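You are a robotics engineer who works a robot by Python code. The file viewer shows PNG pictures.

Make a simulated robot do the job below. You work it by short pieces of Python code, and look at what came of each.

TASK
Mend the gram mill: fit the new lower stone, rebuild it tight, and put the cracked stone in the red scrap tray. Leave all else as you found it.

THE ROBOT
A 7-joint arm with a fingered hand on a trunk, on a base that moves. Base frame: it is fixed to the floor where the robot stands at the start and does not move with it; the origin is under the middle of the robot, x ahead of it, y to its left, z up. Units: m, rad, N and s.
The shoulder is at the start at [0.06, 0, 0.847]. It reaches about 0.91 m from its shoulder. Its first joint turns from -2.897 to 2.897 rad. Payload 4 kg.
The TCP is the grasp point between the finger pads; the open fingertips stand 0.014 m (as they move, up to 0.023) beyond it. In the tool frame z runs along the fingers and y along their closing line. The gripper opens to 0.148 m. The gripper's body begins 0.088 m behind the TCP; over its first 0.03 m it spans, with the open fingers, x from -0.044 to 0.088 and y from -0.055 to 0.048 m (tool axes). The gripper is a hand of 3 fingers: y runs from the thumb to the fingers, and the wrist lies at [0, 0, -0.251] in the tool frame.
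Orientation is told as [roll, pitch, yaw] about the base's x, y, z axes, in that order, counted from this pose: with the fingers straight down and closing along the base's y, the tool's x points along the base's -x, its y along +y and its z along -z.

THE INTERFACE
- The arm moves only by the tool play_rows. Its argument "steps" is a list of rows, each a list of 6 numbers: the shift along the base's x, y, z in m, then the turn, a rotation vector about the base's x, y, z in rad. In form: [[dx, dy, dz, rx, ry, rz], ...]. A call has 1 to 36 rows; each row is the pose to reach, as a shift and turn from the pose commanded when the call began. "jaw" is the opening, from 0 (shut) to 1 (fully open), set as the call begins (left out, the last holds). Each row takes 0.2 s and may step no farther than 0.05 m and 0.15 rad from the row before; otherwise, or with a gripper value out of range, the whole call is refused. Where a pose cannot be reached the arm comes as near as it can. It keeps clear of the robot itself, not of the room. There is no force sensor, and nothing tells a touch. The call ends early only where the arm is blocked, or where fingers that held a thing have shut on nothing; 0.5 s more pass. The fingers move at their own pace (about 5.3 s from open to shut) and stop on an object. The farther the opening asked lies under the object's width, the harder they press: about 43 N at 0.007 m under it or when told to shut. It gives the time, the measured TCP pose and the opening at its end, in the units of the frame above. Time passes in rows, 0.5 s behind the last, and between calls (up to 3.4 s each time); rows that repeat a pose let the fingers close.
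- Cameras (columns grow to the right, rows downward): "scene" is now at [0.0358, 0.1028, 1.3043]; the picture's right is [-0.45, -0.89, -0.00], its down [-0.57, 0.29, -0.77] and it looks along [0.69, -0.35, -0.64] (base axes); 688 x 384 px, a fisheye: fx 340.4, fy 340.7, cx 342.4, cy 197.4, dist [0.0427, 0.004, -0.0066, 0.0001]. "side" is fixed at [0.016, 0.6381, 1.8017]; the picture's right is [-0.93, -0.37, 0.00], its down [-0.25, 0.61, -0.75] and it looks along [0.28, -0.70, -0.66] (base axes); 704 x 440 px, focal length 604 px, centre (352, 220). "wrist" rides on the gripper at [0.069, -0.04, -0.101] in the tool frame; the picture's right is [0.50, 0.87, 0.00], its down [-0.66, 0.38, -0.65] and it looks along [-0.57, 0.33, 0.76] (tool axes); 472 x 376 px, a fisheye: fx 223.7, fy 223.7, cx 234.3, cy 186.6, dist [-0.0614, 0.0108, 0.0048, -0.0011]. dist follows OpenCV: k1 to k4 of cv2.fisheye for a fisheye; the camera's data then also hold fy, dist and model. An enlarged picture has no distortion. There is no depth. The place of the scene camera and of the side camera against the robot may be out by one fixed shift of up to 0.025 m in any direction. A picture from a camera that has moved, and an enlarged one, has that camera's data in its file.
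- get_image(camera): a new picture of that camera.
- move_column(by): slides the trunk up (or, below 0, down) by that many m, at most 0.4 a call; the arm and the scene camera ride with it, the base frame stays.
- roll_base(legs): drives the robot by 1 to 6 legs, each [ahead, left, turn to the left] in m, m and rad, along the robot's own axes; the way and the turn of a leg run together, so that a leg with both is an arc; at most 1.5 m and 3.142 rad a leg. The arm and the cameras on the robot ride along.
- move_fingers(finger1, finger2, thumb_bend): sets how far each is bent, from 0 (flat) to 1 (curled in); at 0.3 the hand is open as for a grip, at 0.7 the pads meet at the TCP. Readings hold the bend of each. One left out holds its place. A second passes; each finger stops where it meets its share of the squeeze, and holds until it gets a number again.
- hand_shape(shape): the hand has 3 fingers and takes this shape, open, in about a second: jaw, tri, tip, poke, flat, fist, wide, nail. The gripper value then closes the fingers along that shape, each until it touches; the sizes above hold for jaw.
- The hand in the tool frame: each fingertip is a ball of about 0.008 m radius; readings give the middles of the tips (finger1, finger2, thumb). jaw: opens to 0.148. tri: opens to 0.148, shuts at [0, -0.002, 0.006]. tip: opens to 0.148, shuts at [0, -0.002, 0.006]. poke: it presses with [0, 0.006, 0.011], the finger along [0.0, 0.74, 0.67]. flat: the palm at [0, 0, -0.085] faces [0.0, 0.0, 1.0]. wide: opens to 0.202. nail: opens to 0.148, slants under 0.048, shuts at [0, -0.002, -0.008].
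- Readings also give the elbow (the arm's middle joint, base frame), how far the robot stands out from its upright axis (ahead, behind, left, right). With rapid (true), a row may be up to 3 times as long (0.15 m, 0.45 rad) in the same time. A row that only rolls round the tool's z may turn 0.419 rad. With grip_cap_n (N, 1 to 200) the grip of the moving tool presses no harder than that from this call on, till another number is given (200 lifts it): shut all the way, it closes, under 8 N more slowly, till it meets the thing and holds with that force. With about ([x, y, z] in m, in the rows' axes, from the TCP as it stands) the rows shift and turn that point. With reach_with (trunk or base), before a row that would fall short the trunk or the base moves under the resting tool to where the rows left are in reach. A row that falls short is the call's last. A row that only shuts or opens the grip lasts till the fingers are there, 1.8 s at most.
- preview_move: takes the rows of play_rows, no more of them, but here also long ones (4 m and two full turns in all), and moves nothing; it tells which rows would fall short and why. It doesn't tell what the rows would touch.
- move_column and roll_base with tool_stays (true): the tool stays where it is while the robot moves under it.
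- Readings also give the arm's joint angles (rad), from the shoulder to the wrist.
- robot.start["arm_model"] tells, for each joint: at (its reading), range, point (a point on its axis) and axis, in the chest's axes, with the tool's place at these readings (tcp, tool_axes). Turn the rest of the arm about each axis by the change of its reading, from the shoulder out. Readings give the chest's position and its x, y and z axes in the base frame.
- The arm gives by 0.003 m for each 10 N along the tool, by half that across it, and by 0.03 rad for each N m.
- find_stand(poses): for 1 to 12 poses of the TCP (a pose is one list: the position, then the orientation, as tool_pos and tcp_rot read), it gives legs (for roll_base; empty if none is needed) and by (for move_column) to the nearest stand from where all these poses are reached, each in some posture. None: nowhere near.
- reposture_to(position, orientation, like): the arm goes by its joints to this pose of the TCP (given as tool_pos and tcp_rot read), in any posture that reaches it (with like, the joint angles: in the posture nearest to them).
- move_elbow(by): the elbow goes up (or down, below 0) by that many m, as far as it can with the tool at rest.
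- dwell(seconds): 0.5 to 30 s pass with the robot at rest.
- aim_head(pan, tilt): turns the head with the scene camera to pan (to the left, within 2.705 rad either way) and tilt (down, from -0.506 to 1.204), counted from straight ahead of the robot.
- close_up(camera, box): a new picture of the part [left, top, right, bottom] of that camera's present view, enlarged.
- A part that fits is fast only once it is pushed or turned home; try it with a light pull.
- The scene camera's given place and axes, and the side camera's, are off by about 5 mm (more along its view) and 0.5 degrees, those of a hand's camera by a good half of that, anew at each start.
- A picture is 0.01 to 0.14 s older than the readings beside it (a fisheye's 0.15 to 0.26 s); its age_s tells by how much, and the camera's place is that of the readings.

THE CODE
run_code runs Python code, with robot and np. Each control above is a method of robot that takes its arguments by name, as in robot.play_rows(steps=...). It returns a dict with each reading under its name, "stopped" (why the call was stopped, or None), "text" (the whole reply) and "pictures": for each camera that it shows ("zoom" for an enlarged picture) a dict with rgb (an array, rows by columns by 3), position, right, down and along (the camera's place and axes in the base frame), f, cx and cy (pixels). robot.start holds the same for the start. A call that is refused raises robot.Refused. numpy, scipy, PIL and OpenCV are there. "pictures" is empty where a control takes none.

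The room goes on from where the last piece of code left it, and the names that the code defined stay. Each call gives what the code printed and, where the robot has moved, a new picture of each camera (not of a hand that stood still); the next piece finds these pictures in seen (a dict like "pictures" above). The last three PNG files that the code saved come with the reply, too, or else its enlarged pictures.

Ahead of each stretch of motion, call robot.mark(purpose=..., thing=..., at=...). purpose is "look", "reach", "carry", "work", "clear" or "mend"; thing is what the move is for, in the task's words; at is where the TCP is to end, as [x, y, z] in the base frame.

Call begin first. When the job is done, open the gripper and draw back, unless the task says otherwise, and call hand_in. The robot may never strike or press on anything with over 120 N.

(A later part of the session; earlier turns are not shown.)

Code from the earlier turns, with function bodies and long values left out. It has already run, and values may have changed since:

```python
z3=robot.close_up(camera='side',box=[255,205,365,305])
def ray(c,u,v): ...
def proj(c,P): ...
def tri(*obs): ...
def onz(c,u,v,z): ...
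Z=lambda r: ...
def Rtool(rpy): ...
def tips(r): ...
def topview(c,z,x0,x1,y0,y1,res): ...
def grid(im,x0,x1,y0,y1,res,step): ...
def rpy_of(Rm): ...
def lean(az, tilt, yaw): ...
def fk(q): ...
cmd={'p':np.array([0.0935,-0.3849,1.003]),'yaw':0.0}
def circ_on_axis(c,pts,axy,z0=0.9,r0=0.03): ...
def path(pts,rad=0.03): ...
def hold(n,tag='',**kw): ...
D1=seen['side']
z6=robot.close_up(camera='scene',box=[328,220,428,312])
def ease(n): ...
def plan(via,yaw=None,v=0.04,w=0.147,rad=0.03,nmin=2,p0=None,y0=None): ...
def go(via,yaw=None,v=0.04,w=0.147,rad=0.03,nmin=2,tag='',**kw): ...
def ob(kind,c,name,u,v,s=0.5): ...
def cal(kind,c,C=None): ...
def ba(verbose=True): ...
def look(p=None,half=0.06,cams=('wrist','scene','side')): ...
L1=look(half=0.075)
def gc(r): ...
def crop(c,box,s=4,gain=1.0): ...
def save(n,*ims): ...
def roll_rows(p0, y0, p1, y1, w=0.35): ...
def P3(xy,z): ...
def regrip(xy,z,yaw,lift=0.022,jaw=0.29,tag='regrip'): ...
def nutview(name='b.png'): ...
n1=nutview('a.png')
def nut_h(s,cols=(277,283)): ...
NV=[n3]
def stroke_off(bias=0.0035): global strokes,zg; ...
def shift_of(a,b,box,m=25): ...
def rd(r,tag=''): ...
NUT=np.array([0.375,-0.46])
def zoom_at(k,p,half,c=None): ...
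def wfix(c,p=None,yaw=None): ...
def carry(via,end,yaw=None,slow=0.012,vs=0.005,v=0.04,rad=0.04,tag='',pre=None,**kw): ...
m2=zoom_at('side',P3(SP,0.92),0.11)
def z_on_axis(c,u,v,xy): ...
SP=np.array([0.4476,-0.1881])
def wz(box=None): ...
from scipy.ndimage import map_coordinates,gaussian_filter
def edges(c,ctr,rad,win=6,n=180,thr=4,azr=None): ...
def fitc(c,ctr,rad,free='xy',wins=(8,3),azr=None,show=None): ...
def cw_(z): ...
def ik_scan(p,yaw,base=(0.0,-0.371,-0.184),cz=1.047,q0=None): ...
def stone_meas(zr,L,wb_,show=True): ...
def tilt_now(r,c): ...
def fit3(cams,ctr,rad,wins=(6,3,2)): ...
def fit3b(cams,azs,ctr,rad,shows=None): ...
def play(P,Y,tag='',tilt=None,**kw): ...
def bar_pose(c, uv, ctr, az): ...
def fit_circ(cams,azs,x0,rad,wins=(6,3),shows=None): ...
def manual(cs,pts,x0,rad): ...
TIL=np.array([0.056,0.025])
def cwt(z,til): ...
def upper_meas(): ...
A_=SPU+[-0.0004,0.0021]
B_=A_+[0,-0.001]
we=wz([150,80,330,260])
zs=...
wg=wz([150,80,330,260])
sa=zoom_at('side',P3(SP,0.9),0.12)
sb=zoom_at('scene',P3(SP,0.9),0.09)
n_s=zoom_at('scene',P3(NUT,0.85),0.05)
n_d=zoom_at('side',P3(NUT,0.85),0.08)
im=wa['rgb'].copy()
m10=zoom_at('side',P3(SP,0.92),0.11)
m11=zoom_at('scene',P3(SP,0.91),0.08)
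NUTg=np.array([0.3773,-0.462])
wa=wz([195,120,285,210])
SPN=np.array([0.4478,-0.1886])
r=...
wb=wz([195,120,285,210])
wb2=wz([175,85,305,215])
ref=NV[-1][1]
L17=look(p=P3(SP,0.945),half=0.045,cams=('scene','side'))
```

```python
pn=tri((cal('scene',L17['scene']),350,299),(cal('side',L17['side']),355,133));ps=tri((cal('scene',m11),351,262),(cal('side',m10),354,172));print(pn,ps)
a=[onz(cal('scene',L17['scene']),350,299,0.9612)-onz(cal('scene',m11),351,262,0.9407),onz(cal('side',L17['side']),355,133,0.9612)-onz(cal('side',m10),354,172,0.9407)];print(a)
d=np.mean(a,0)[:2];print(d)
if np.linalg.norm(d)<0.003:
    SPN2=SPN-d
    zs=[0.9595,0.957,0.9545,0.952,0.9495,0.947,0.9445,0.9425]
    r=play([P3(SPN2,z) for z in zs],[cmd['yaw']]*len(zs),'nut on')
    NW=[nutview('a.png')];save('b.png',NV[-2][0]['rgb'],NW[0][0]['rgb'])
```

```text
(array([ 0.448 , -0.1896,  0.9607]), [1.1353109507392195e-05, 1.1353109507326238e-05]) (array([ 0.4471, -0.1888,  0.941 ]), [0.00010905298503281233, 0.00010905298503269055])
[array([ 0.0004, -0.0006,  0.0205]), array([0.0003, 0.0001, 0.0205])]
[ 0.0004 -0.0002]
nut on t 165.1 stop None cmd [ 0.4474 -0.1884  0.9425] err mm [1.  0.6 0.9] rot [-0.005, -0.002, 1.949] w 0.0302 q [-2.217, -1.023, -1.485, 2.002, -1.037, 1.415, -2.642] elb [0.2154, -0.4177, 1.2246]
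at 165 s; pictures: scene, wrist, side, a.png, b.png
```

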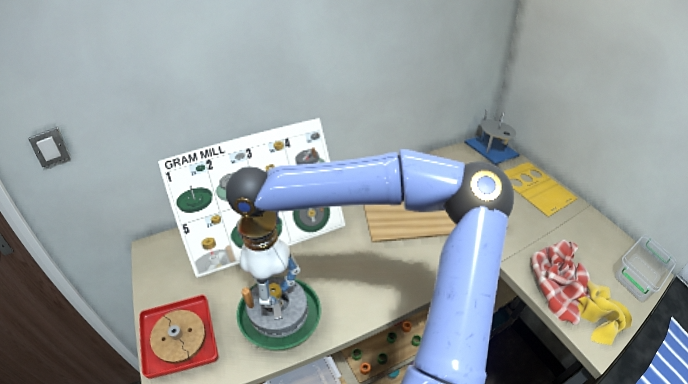

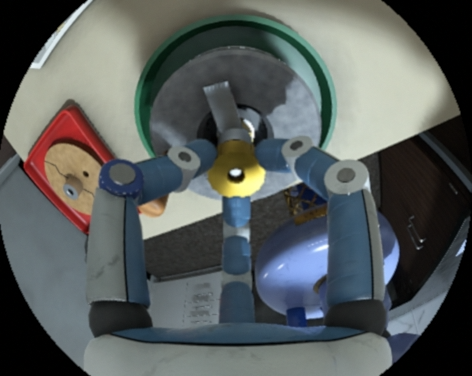

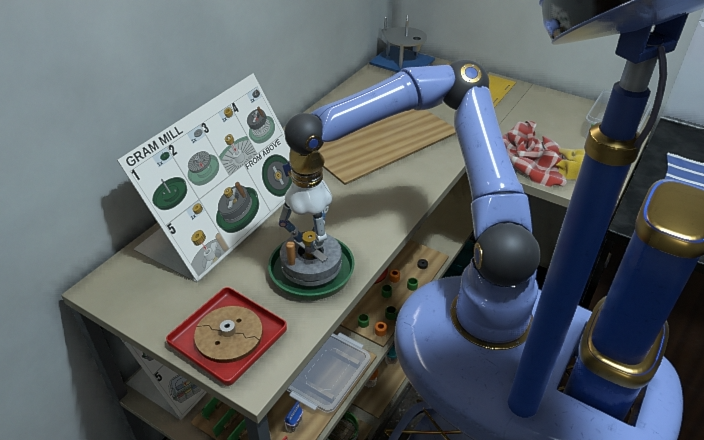

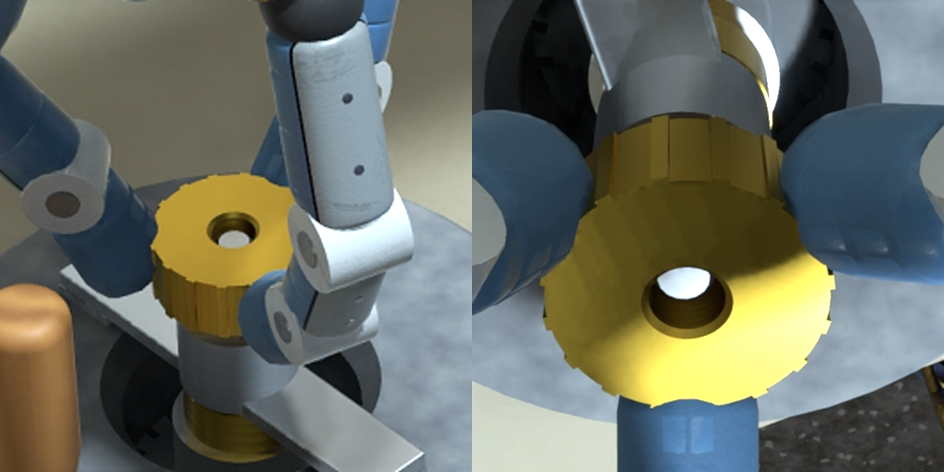

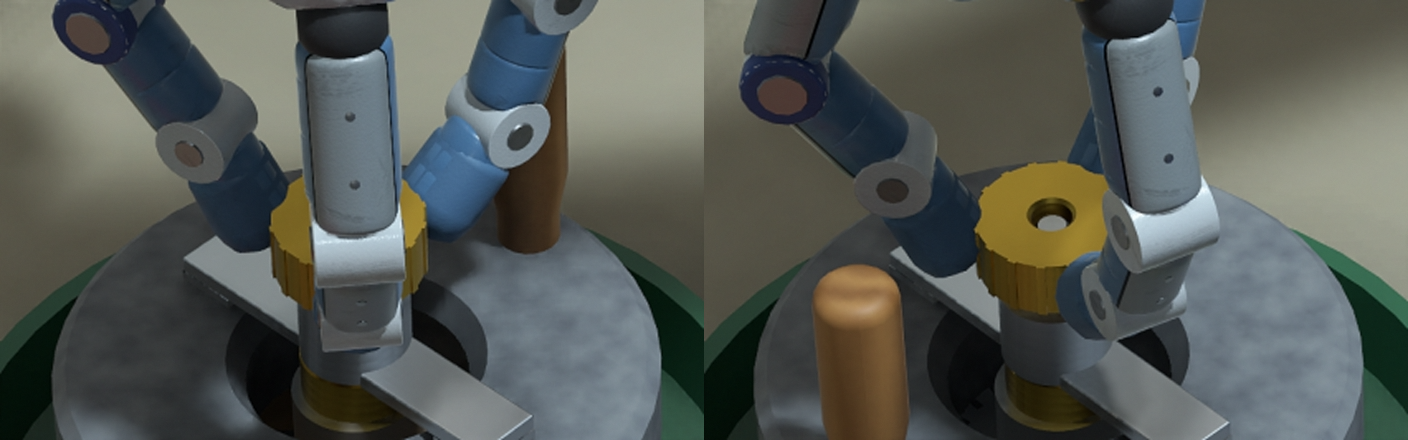

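```python
robot.mark(purpose='work',thing='mill nut',at=list(P3(SPN2,0.938)))
SPN2=np.array([0.4476,-0.1884])
P,Y=roll_rows(cmd['p'],cmd['yaw'],P3(SPN2,0.9408),-3.48,w=0.33)
r=play(P,Y,'screw1');print(gc(r))
NW.append(nutview('a.png'))
def nut_top(s):
    c=cal('side',s);o=fitc(c,[0.448,-0.1888,0.941],0.0162,'z',wins=(12,5));o=fitc(c,o[0],0.0162,'zx',wins=(4,3));return o
print(nut_top(L1['side']),nut_top(n1[0]),nut_top(NW[0][0]),nut_top(NW[1][0]))
sb=zoom_at('scene',P3(SP,0.9),0.1);save('b.png',sb['rgb'])
```

```text
screw1 t 169.1 stop None cmd [ 0.4476 -0.1884  0.9408] err mm [-0.5  2.   2.2] rot [0.002, -0.001, 2.804] w 0.0293 q [-2.44, -0.408, -2.112, 1.997, -0.426, 0.974, 2.267] elb [0.1739, -0.2754, 1.3467]
(array([0.001 , 0.0004]), np.float64(0.020561145130674537))
(array([ 0.4479, -0.1888,  0.9388]), 0.0162, 114) (array([ 0.4476, -0.1888,  0.9399]), 0.0162, 116) (array([ 0.4475, -0.1888,  0.9439]), 0.0162, 87) (array([ 0.4479, -0.1888,  0.9427]), 0.0162, 97)
at 169 s; pictures: scene, wrist, side, a.png, b.png
```

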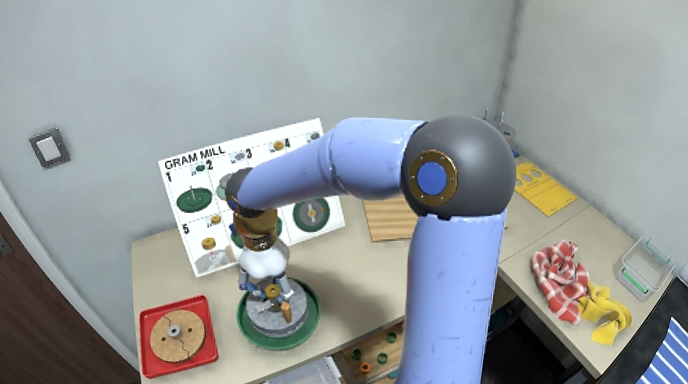

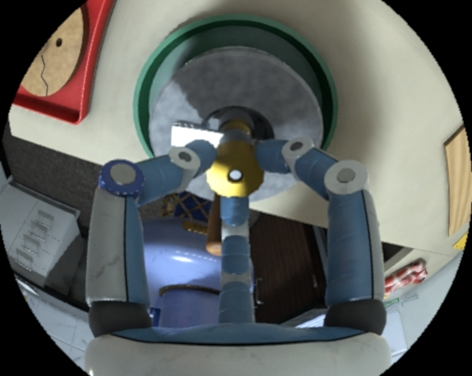

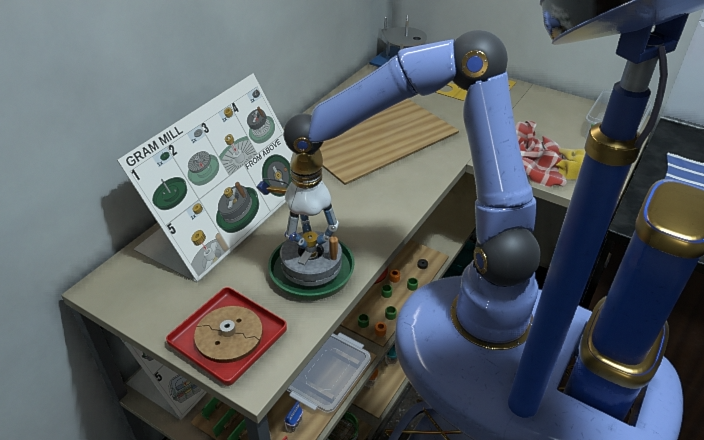

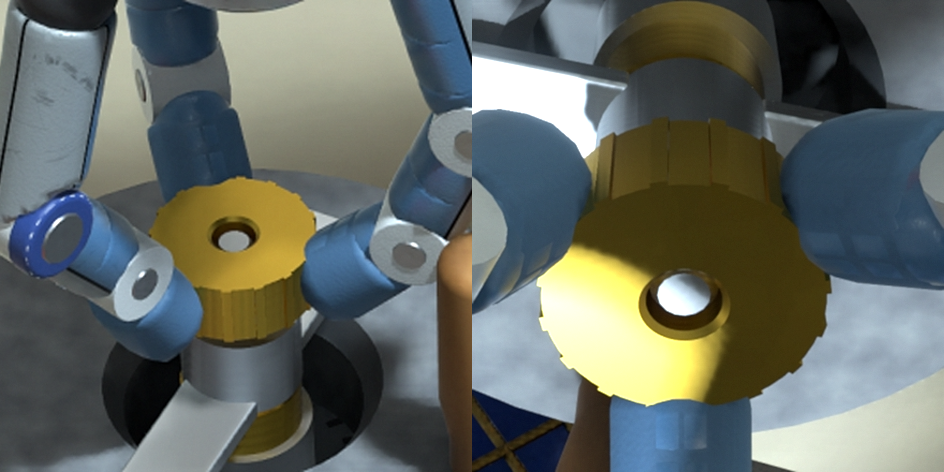

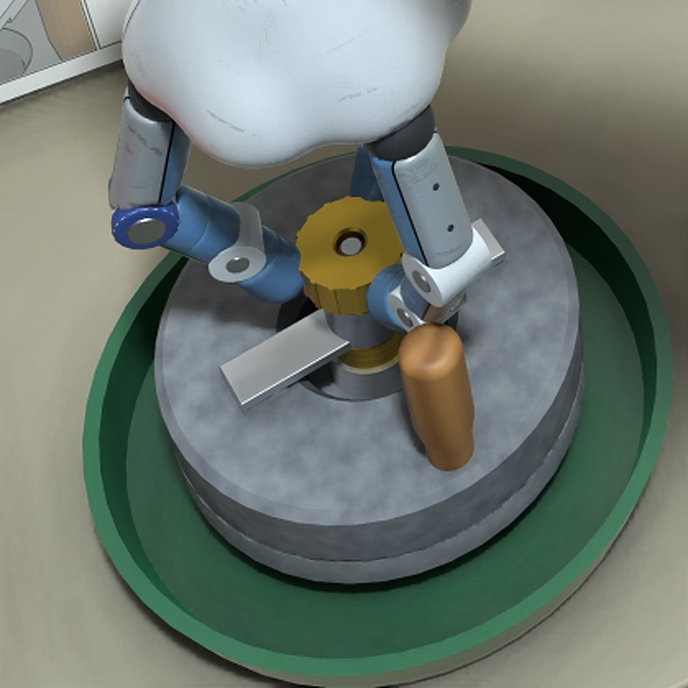

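```python
ztop=0.9427
for i in range(3):
    r=regrip(SPN2,ztop-0.0012,1.49)
    if r['stopped']: break
    r=hold(1,jaw=0.16,grip_cap_n=14,tag='grip');print(gc(r))
    a=nutview('t.png')
    P,Y=roll_rows(cmd['p'],cmd['yaw'],P3(SPN2,ztop-0.0024),-3.48,w=0.38)
    r=play(P,Y,'screw')
    NW.append(nutview('a.png'));o=nut_top(NW[-1][0]);print('TOP',o)
    d=ztop-o[0][2];ztop=o[0][2]
    if r['stopped'] or not 0.0006<d<0.0014: break
sb=zoom_at('scene',P3(SP,0.9),0.1);save('b.png',sb['rgb'])
```

```text
regrip t 173.7 stop None cmd [ 0.4476 -0.1884  0.9415] err mm [-0.6  2.2  1.4] rot [0.004, 0.0, 1.49] w 0.0434 q [-2.244, -1.166, -1.401, 1.997, -1.131, 1.553, -2.115] elb [0.2323, -0.4265, 1.1872]
grip t 174.8 stop None cmd [ 0.4476 -0.1884  0.9415] err mm [-1.   2.   1.5] rot [0.004, 0.0, 1.488] w 0.0288 q [-2.244, -1.168, -1.401, 1.997, -1.133, 1.55, -2.112] elb [0.2298, -0.4305, 1.1859]
(array([ 0.0011, -0.0006]), np.float64(0.02085596071247186))
screw t 178.9 stop None cmd [ 0.4476 -0.1884  0.9403] err mm [0.  0.1 0.6] rot [0.003, 0.003, 2.808] w 0.0297 q [-2.428, -0.415, -2.094, 2.004, -0.442, 0.969, 2.276] elb [0.175, -0.2739, 1.3474]
TOP (array([ 0.4479, -0.1888,  0.9416]), 0.0162, 106)
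regrip t 183.7 stop None cmd [ 0.4476 -0.1884  0.9404] err mm [-0.4 -0.1  0.5] rot [0.004, -0.003, 1.491] w 0.0436 q [-2.241, -1.171, -1.403, 2.002, -1.136, 1.548, -2.115] elb [0.2313, -0.4328, 1.1853]
grip t 185.5 stop None cmd [ 0.4476 -0.1884  0.9404] err mm [ 0.2 -0.2  0. ] rot [0.003, -0.002, 1.489] w 0.0296 q [-2.241, -1.169, -1.405, 2.002, -1.138, 1.546, -2.114] elb [0.2327, -0.4334, 1.1819]
(array([0.0009, 0.0012]), np.float64(0.02022664060986486))
screw t 188.8 stop None cmd [ 0.4476 -0.1884  0.9392] err mm [-0.3 -0.9  0.2] rot [-0.005, -0.001, 2.795] w 0.0295 q [-2.431, -0.417, -2.103, 2.004, -0.436, 0.96, 2.281] elb [0.1768, -0.2736, 1.3476]
TOP (array([ 0.4479, -0.1888,  0.9406]), 0.0162, 110)
regrip t 193.4 stop None cmd [ 0.4476 -0.1884  0.9394] err mm [-1.1 -0.4  1.7] rot [0.005, -0.001, 1.495] w 0.0429 q [-2.236, -1.143, -1.419, 2.0, -1.117, 1.525, -2.133] elb [0.2295, -0.4279, 1.1929]
grip t 194.6 stop None cmd [ 0.4476 -0.1884  0.9394] err mm [-0.1  0.  -0.4] rot [0.005, -0.004, 1.492] w 0.0301 q [-2.236, -1.145, -1.419, 2.002, -1.119, 1.524, -2.129] elb [0.2272, -0.4304, 1.1881]
(array([0.0009, 0.0007]), np.float64(0.020660816973126845))
screw t 198.0 stop None cmd [ 0.4476 -0.1884  0.9382] err mm [ 0.1 -0.9  1.1] rot [0.0, 0.004, 2.798] w 0.0304 q [-2.412, -0.428, -2.075, 2.005, -0.459, 0.967, 2.3] elb [0.1726, -0.2799, 1.3434]
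TOP (array([ 0.4479, -0.1888,  0.9396]), 0.0162, 96)
at 198 s; pictures: scene, wrist, side, t.png, a.png, b.png
```

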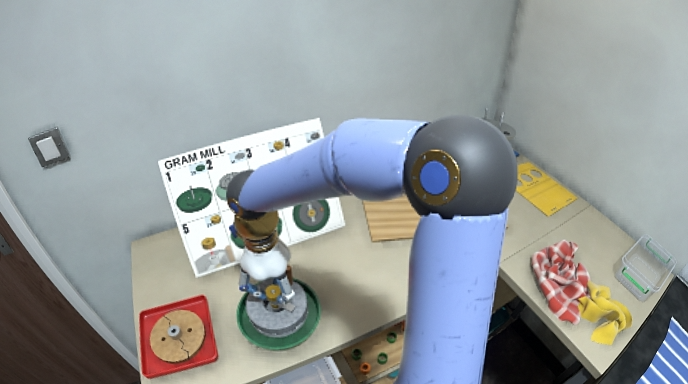

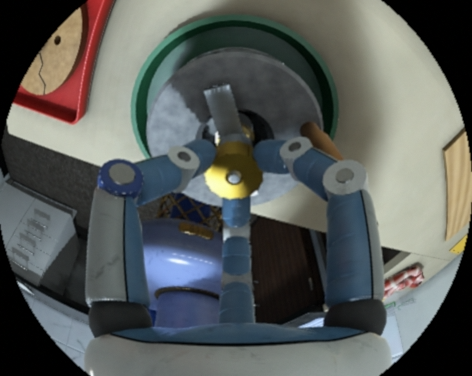

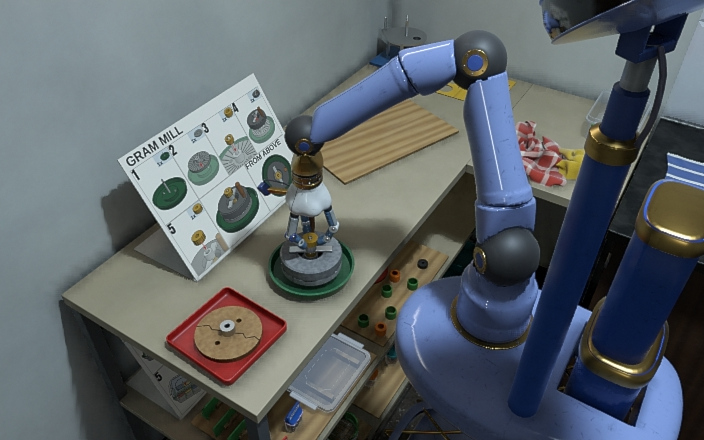

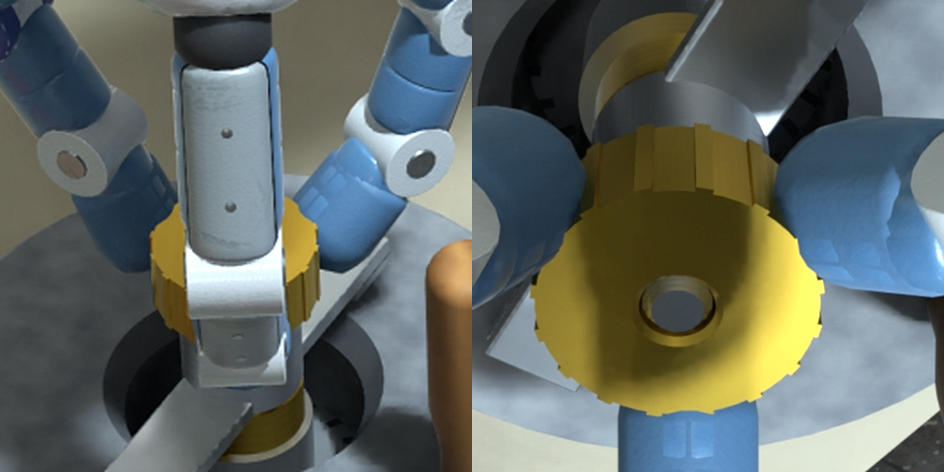

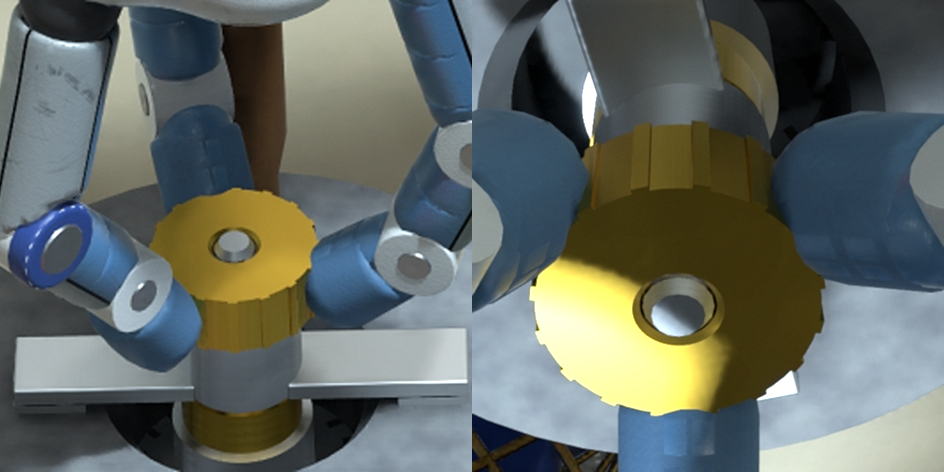

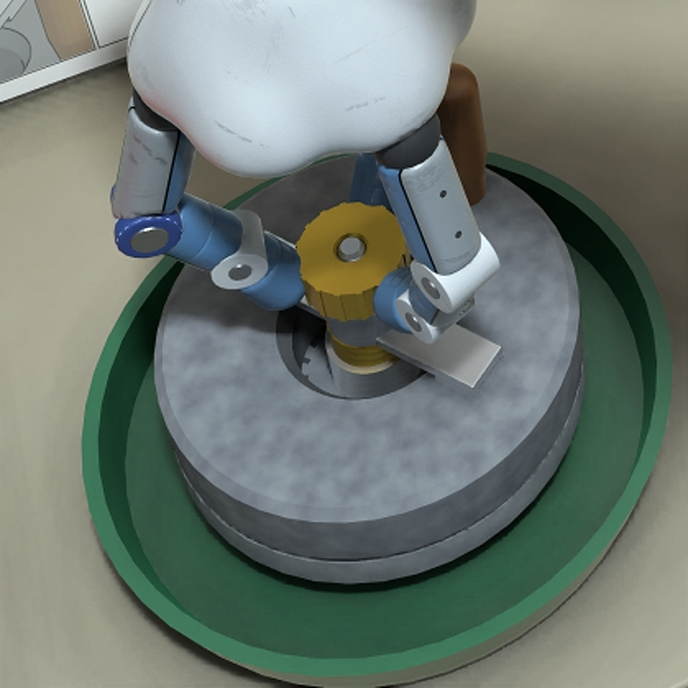

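```python
def rib_phase(c,ctr):
    im=gaussian_filter(c['rgb'].astype(float),(0.6,0.6,0));az=np.radians(np.arange(0,360,0.5));rr=np.arange(0.0150,0.0178,0.00005)
    Pp=ctr+np.stack([np.outer(np.cos(az),rr),np.outer(np.sin(az),rr),np.zeros((len(az),len(rr)))],-1)
    uv=proj(c,Pp.reshape(-1,3));v=np.stack([map_coordinates(im[...,k],[uv[:,1],uv[:,0]],order=1) for k in range(3)],1).reshape(len(az),len(rr),3)
    g=np.linalg.norm(v[:,4:]-v[:,:-4],axis=2);re=rr[2:-2][g.argmax(1)];wt=np.minimum(g.max(1),15)
    from scipy.ndimage import uniform_filter1d
    re=np.clip(re-uniform_filter1d(re,45,mode='wrap'),-0.0003,0.0005)
    zc=(wt*re*np.exp(16j*az)).sum()/wt.sum();return round(np.degrees(np.angle(zc))/16%22.5,1),round(abs(zc)*1000,3)
def nut_state(tag,name='a.png'):
    s,w=nutview(name);w['cmd']=(cmd['p'].copy(),cmd['yaw']);o=nut_top(s)
    h=fitc(cw_(w),cmd['p']+[0,0,0.001],0.016,'xyz',wins=(25,10,4))
    pw=rib_phase(cw_(w),h[0]);print(tag,'top %.5f'%o[0][2],'side phase',rib_phase(cal('side',s),o[0]),'wrist phase',pw,'in hand %.1f'%((pw[0]-np.degrees(cmd['yaw']))%22.5));return s,w
o=nut_top(L1['side']);print('orig %.5f'%o[0][2],rib_phase(cal('side',L1['side']),o[0]))
nut_state('before')
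r=regrip(SPN2,0.9378,1.75)
r=hold(1,jaw=0.16,grip_cap_n=16,tag='grip');print(gc(r))
nut_state('gripped','t.png')
P,Y=roll_rows(cmd['p'],cmd['yaw'],P3(SPN2,0.9368),-2.6,w=0.36)
for y in (-2.72,-2.84,-2.96,-3.08,-3.2): P.append(P[-1]);Y.append(y)
r=play(P,Y,'screw5');print(gc(r),r['fingertips'])
NW.append(nut_state('run down'))
sb=zoom_at('scene',P3(SP,0.9),0.1);save('b.png',sb['rgb'])
```

```text
orig 0.93877 (np.float64(12.8), np.float64(0.132))
before top 0.93961 side phase (np.float64(1.4), np.float64(0.141)) wrist phase (np.float64(2.3), np.float64(0.135)) in hand 21.7
regrip t 202.7 stop None cmd [ 0.4476 -0.1884  0.9378] err mm [-0.6  1.1  0.5] rot [0.006, -0.002, 1.752] w 0.0418 q [-2.244, -1.175, -1.408, 2.0, -1.14, 1.548, -2.374] elb [0.2323, -0.4323, 1.1803]
grip t 203.9 stop None cmd [ 0.4476 -0.1884  0.9378] err mm [0.7 1.7 0.1] rot [0.004, -0.003, 1.75] w 0.0284 q [-2.244, -1.176, -1.408, 2.002, -1.141, 1.546, -2.372] elb [0.2323, -0.4323, 1.1803]
(array([ 0.0008, -0.0007]), np.float64(0.020966835573464796))
gripped top 0.93990 side phase (np.float64(22.3), np.float64(0.089)) wrist phase (np.float64(0.2), np.float64(0.13)) in hand 12.4
screw5 t 208.2 stop None cmd [ 0.4476 -0.1884  0.9368] err mm [0.6 0.6 0.2] rot [0.0, -0.005, 3.087] w 0.0288 q [-2.431, -0.426, -2.096, 2.002, -0.447, 0.97, 2.0] elb [0.1793, -0.2757, 1.3432]
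(array([0.0004, 0.0008]), np.float64(0.02040951019608839)) [[0.0196, 0.0061, 0.0044], [-0.0151, 0.0125, 0.0054], [0.0003, -0.0212, 0.0053]]
run down top 0.93865 side phase (np.float64(6.9), np.float64(0.127)) wrist phase (np.float64(5.8), np.float64(0.127)) in hand 9.1
at 208 s; pictures: scene, wrist, side, t.png, a.png, b.png
```

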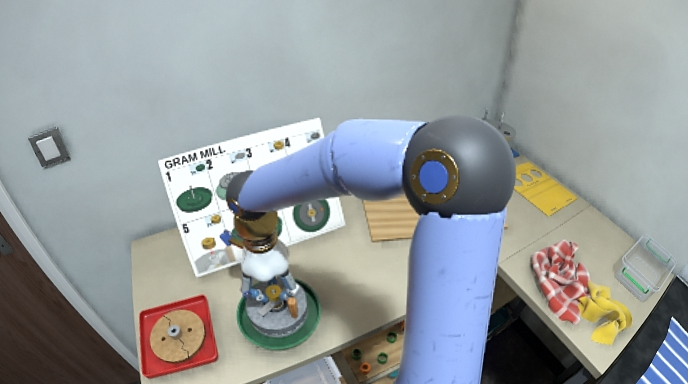

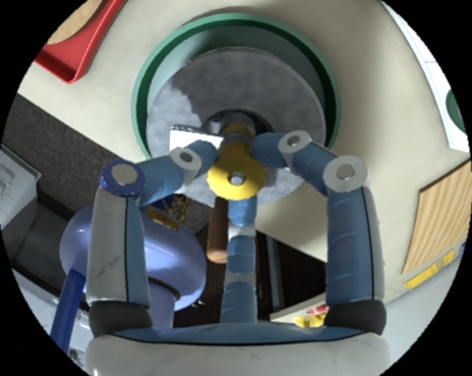

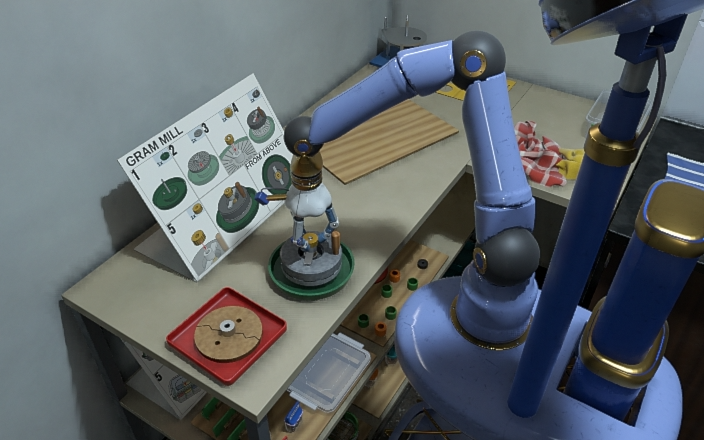

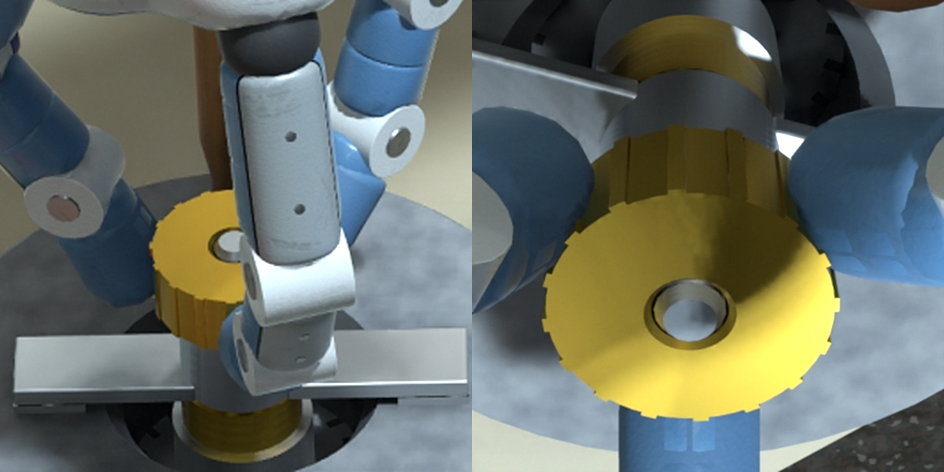

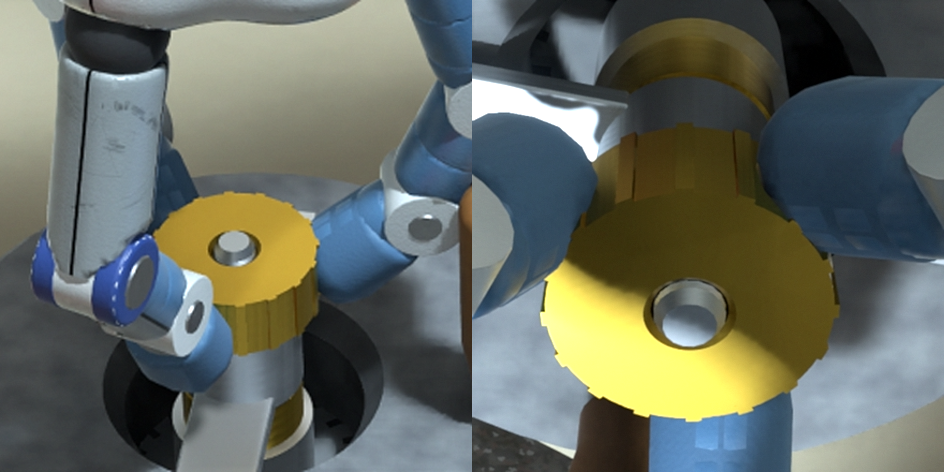

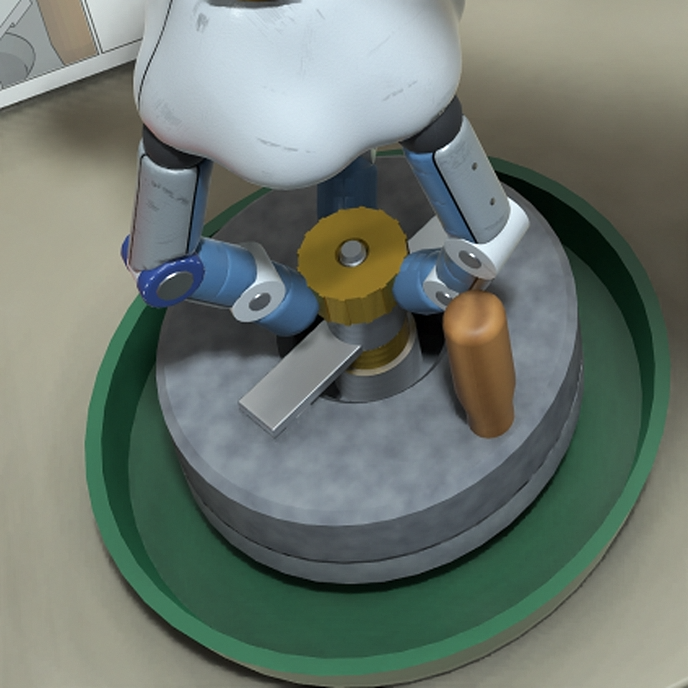

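```python
p=cmd['p'].copy()
r=play([p]*6,[-3.2,-3.25,-3.31,-3.38,-3.45,-3.5],'snug',jaw=0.12,grip_cap_n=34);print(gc(r),r['fingertips'])
NW.append(nut_state('snug'))
sb=zoom_at('scene',P3(SP,0.9),0.1);save('b.png',sb['rgb'])
```

```text
snug t 209.9 stop None cmd [ 0.4476 -0.1884  0.9368] err mm [ 1.2 -0.3 -0.5] rot [0.0, 0.002, 2.795] w 0.0287 q [-2.433, -0.424, -2.101, 2.007, -0.449, 0.958, 2.293] elb [0.1774, -0.2795, 1.348]
(array([-0.0003,  0.    ]), np.float64(0.01938855090906367)) [[0.0184, 0.0052, 0.0037], [-0.0151, 0.0126, 0.0036], [0.0004, -0.0193, 0.0053]]
snug top 0.93865 side phase (np.float64(16.2), np.float64(0.115)) wrist phase (np.float64(15.0), np.float64(0.109)) in hand 13.0
at 210 s; pictures: scene, wrist, side, a.png, b.png
```

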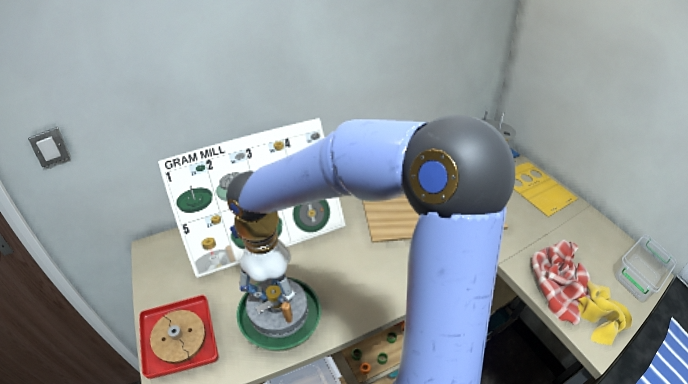

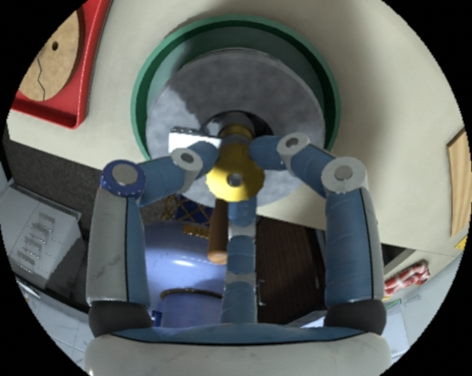

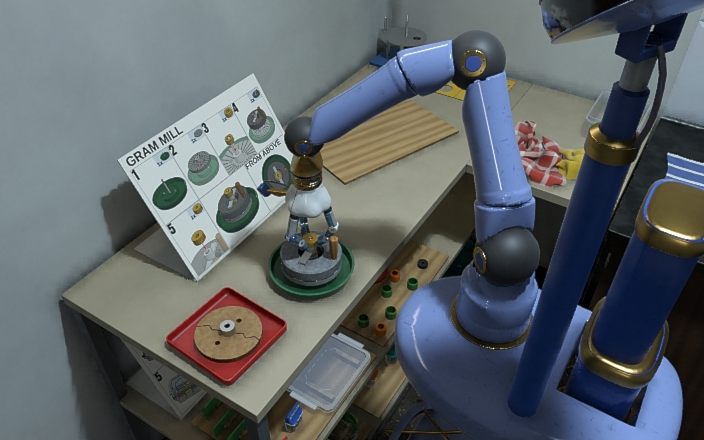

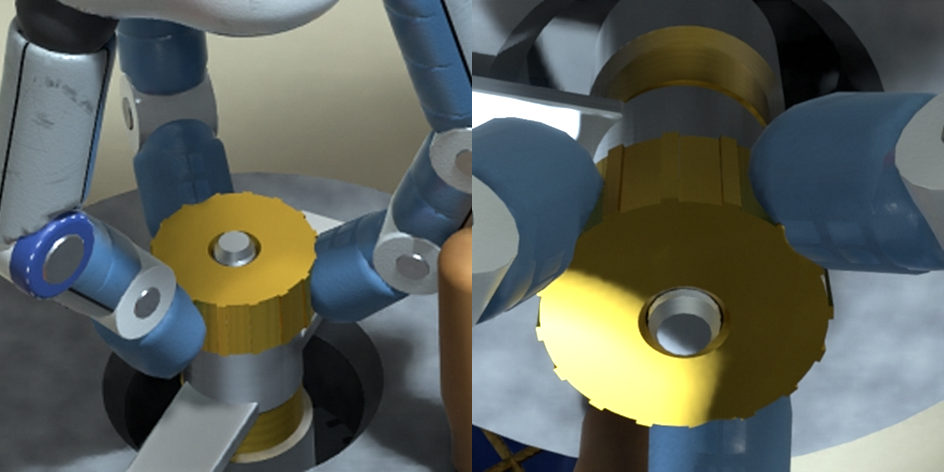

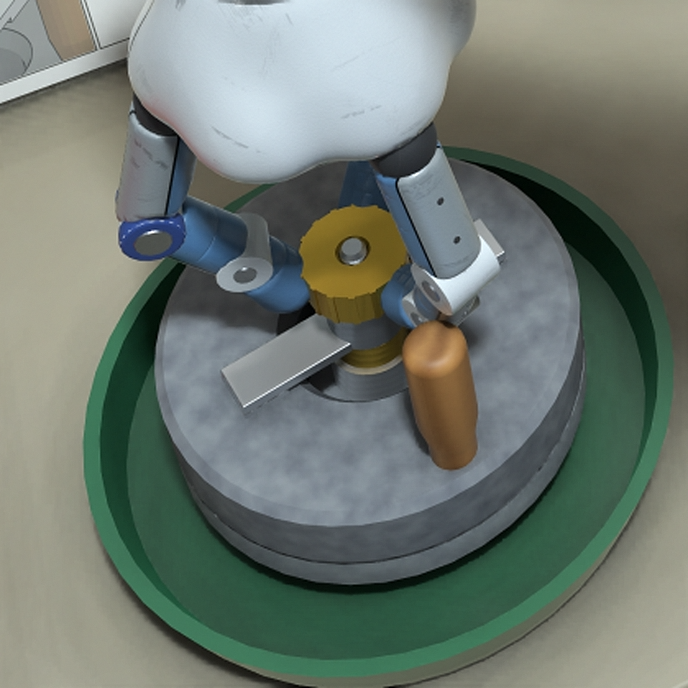

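```python
pa=zoom_at('side',P3(SP,0.865),0.12)
r=play([p]*4,[-3.55,-3.61,-3.67,-3.72],'snug2');print(gc(r),r['fingertips'])
NW.append(nut_state('snug2'))
pb=zoom_at('side',P3(SP,0.865),0.12)
save('b.png',crop(pa,(150,220,560,440),1.7,1.6),crop(pb,(150,220,560,440),1.7,1.6))
```

```text
snug2 t 211.2 stop None cmd [ 0.4476 -0.1884  0.9368] err mm [0.9 0.1 1. ] rot [0.002, -0.003, 2.586] w 0.0289 q [-2.468, -0.408, -2.145, 2.004, -0.419, 0.953, 2.477] elb [0.1799, -0.2673, 1.349]
(array([-0.0017, -0.0005]), np.float64(0.019918990754352647)) [[0.0184, 0.0052, 0.0037], [-0.0135, 0.0169, 0.004], [0.0, -0.0186, 0.0052]]
snug2 top 0.93867 side phase (np.float64(14.5), np.float64(0.077)) wrist phase (np.float64(14.8), np.float64(0.095)) in hand 2.9
at 211 s; pictures: scene, wrist, side, a.png, b.png
```

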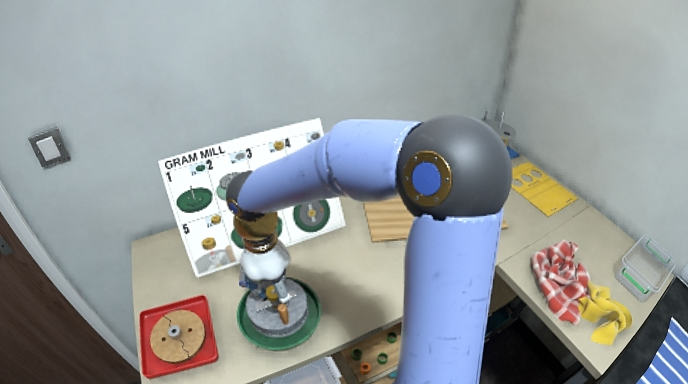

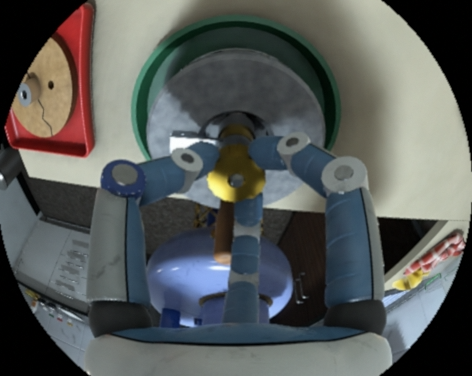

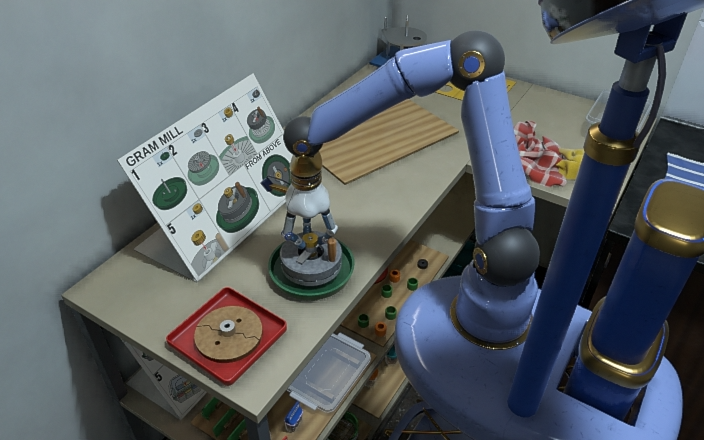

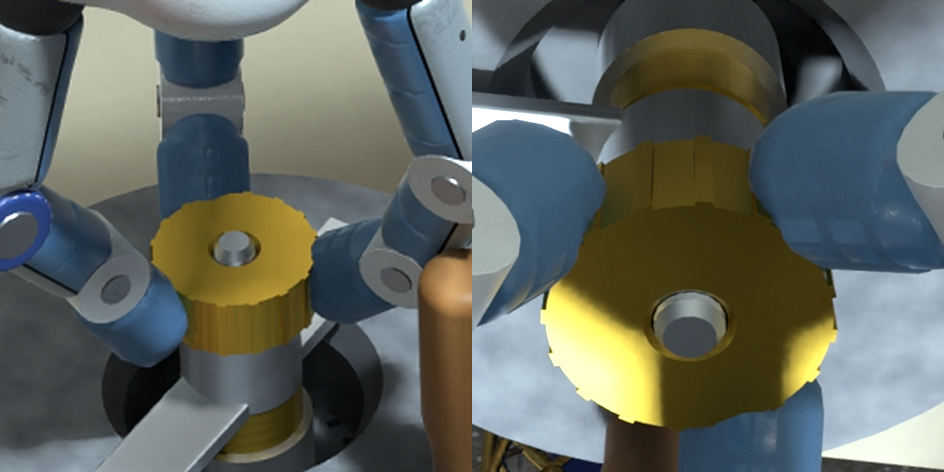

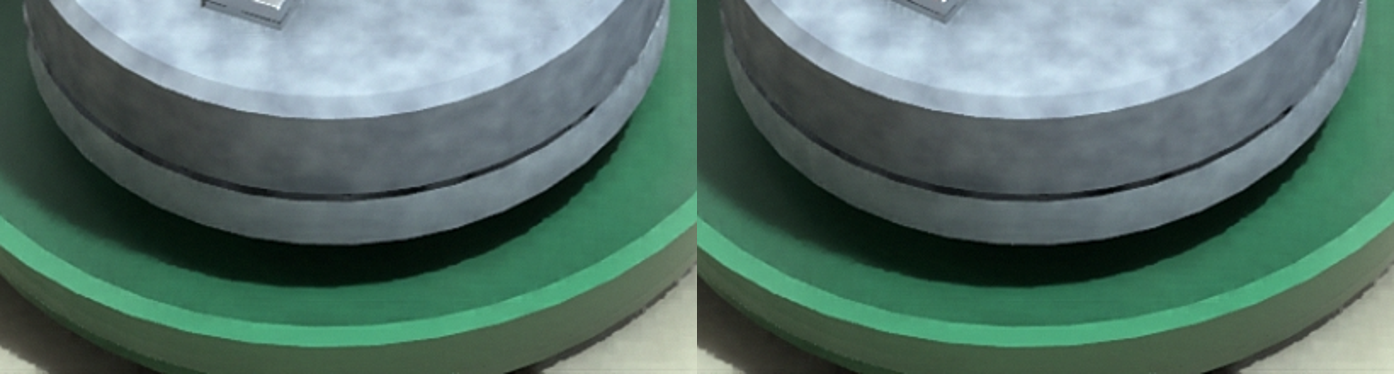

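```python
r=play([P3(SPN2,0.9385),P3(SPN2,0.9398)],[-3.71,-3.70],'pull')
NW.append(nut_state('pull','t.png'))
robot.mark(purpose='clear',thing='mill nut',at=list(P3(SPN2,0.9398)))
r=hold(1,jaw=0.30,tag='release nut');print(r['fingertips'])
NW.append(nut_state('released','t.png'))
rmin=np.linalg.norm(np.array(r['fingertips'])[:,:2],axis=1).min()
if rmin>0.0275:
    robot.mark(purpose='work',thing='mill crank',at=list(P3(SPN2,0.9398)))
    r=go([cmd['p']],yaw=-0.54,w=0.25,tag='unwind')
    NW.append(nut_state('unwound','a.png'))
sb=zoom_at('scene',P3(SP,0.9),0.1);save('b.png',sb['rgb'])
```

```text
pull t 212.1 stop None cmd [ 0.4476 -0.1884  0.9398] err mm [ 0.9  0.  -1.7] rot [-0.001, -0.003, 2.599] w 0.0285 q [-2.459, -0.405, -2.138, 2.005, -0.419, 0.951, 2.461] elb [0.1775, -0.2701, 1.3486]
pull top 0.93869 side phase (np.float64(14.7), np.float64(0.092)) wrist phase (np.float64(14.7), np.float64(0.108)) in hand 1.7
release nut t 213.6 stop None cmd [ 0.4476 -0.1884  0.9398] err mm [0.2 0.6 1.6] rot [0.001, -0.003, 2.583] w 0.048 q [-2.457, -0.398, -2.138, 2.002, -0.407, 0.96, 2.47] elb [0.1742, -0.2694, 1.3522]
[[0.0255, 0.0144, 0.005], [-0.0323, 0.0148, 0.0061], [0.0004, -0.0295, 0.0058]]
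released top 0.93898 side phase (np.float64(15.4), np.float64(0.116)) wrist phase (np.float64(15.5), np.float64(0.117)) in hand 2.5
unwind t 217.8 stop None cmd [ 0.4476 -0.1884  0.9398] err mm [0.  1.1 1.1] rot [0.002, -0.001, -0.539] w 0.0471 q [-2.213, -0.953, -1.536, 2.005, -0.99, 1.347, -0.192] elb [0.2093, -0.4077, 1.2417]
unwound top 0.93890 side phase (np.float64(16.6), np.float64(0.06)) wrist phase (np.float64(15.9), np.float64(0.124)) in hand 1.8
at 218 s; pictures: scene, wrist, side, t.png, a.png, b.png
```

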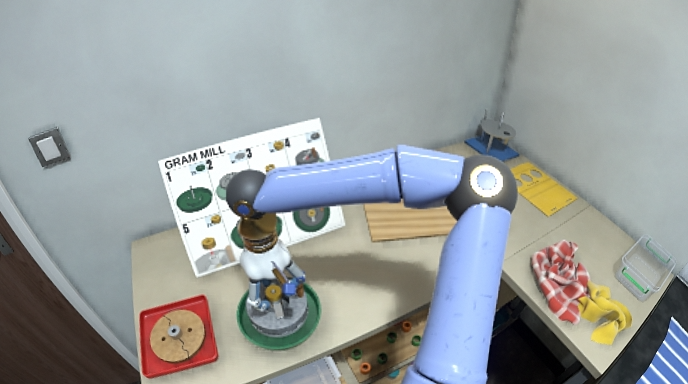

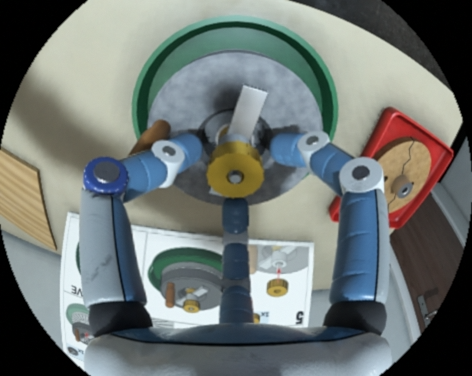

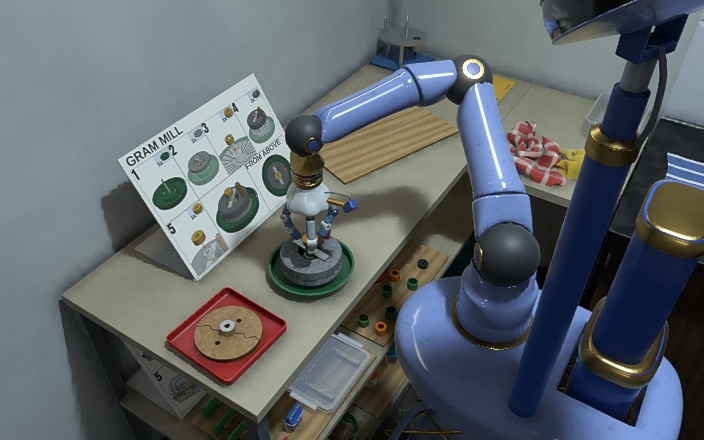

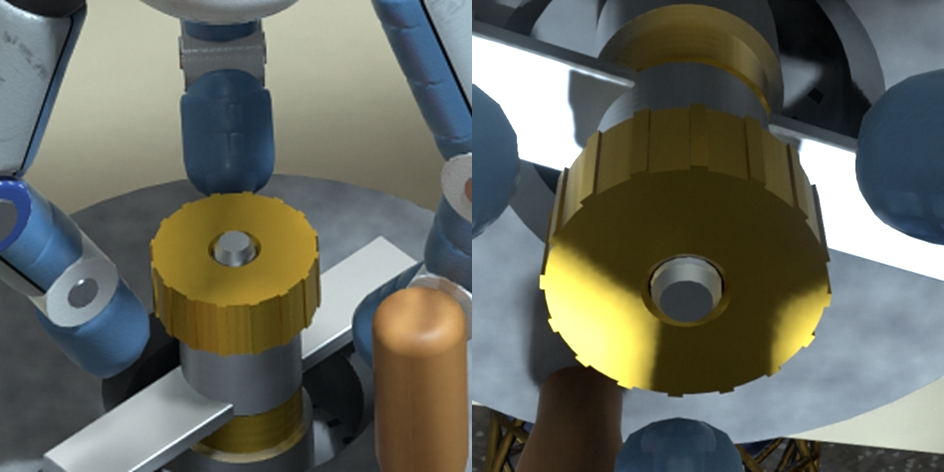

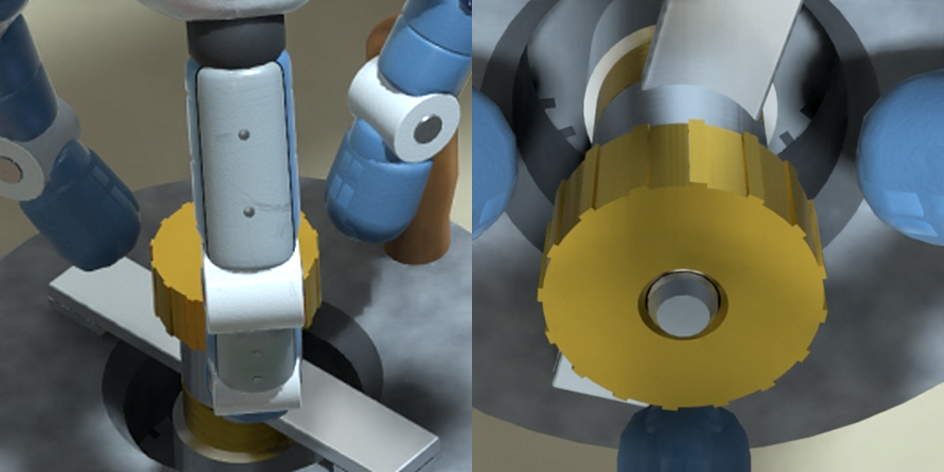

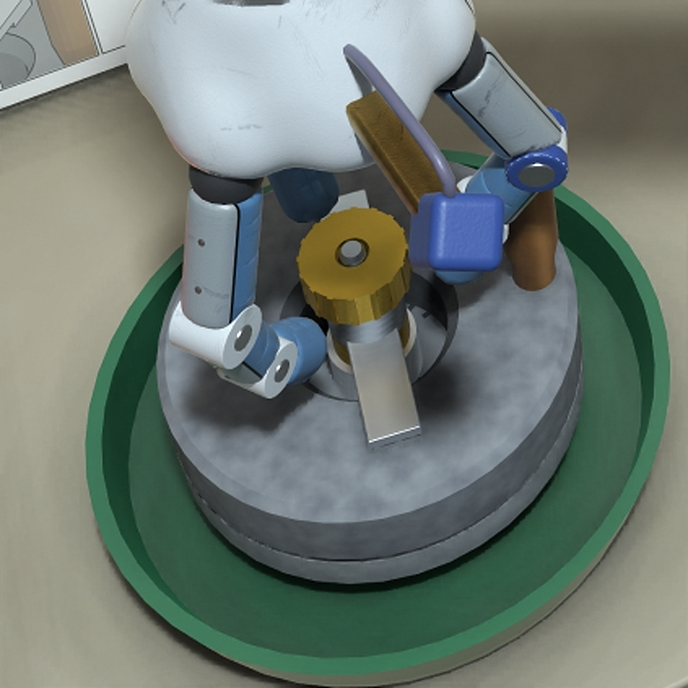

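```python
END=[0.40,-0.37,1.06]
robot.mark(purpose='clear',thing='gram mill',at=END)
r=go([P3(SPN2,0.99)],yaw=-0.68,v=0.03,tag='up')
r=go([[0.44,-0.22,1.05],END],v=0.022,rad=0.05,jaw=1.0,tag='away')
f1=Z(robot.close_up(camera='side',box=[255,205,365,305]));f2=zoom_at('scene',[0.48,-0.08,0.87],0.22)
D9=robot.get_image(camera='side')['pictures']['side']
s=Z(robot.close_up(camera='side',box=[275,215,346,259]));o=nut_top(s);print(o,rib_phase(cal('side',s),o[0]))
save('a.png',Z(z3)['rgb'],f1['rgb']);save('b.png',f2['rgb']);save('c.png',D1['rgb'],D9['rgb'])
```

```text
up t 218.8 stop None cmd [ 0.4476 -0.1884  0.99  ] err mm [-0.2  0.2  0.3] rot [0.003, -0.006, -0.678] w 0.0442 q [-2.185, -0.883, -1.457, 1.93, -0.894, 1.428, -0.112] elb [0.1972, -0.3961, 1.2647]
away t 221.7 stop None cmd [ 0.4  -0.37  1.06] err mm [-0.9  0.1 -0.2] rot [0.003, -0.006, -0.678] w 0.1465 q [-1.747, -0.965, -1.265, 1.773, -0.915, 1.695, -0.559] elb [0.0878, -0.4458, 1.2506]
(array([ 0.4479, -0.1888,  0.9387]), 0.0162, 119) (np.float64(16.0), np.float64(0.101))
at 222 s; pictures: scene, wrist, side, a.png, b.png, c.png
```

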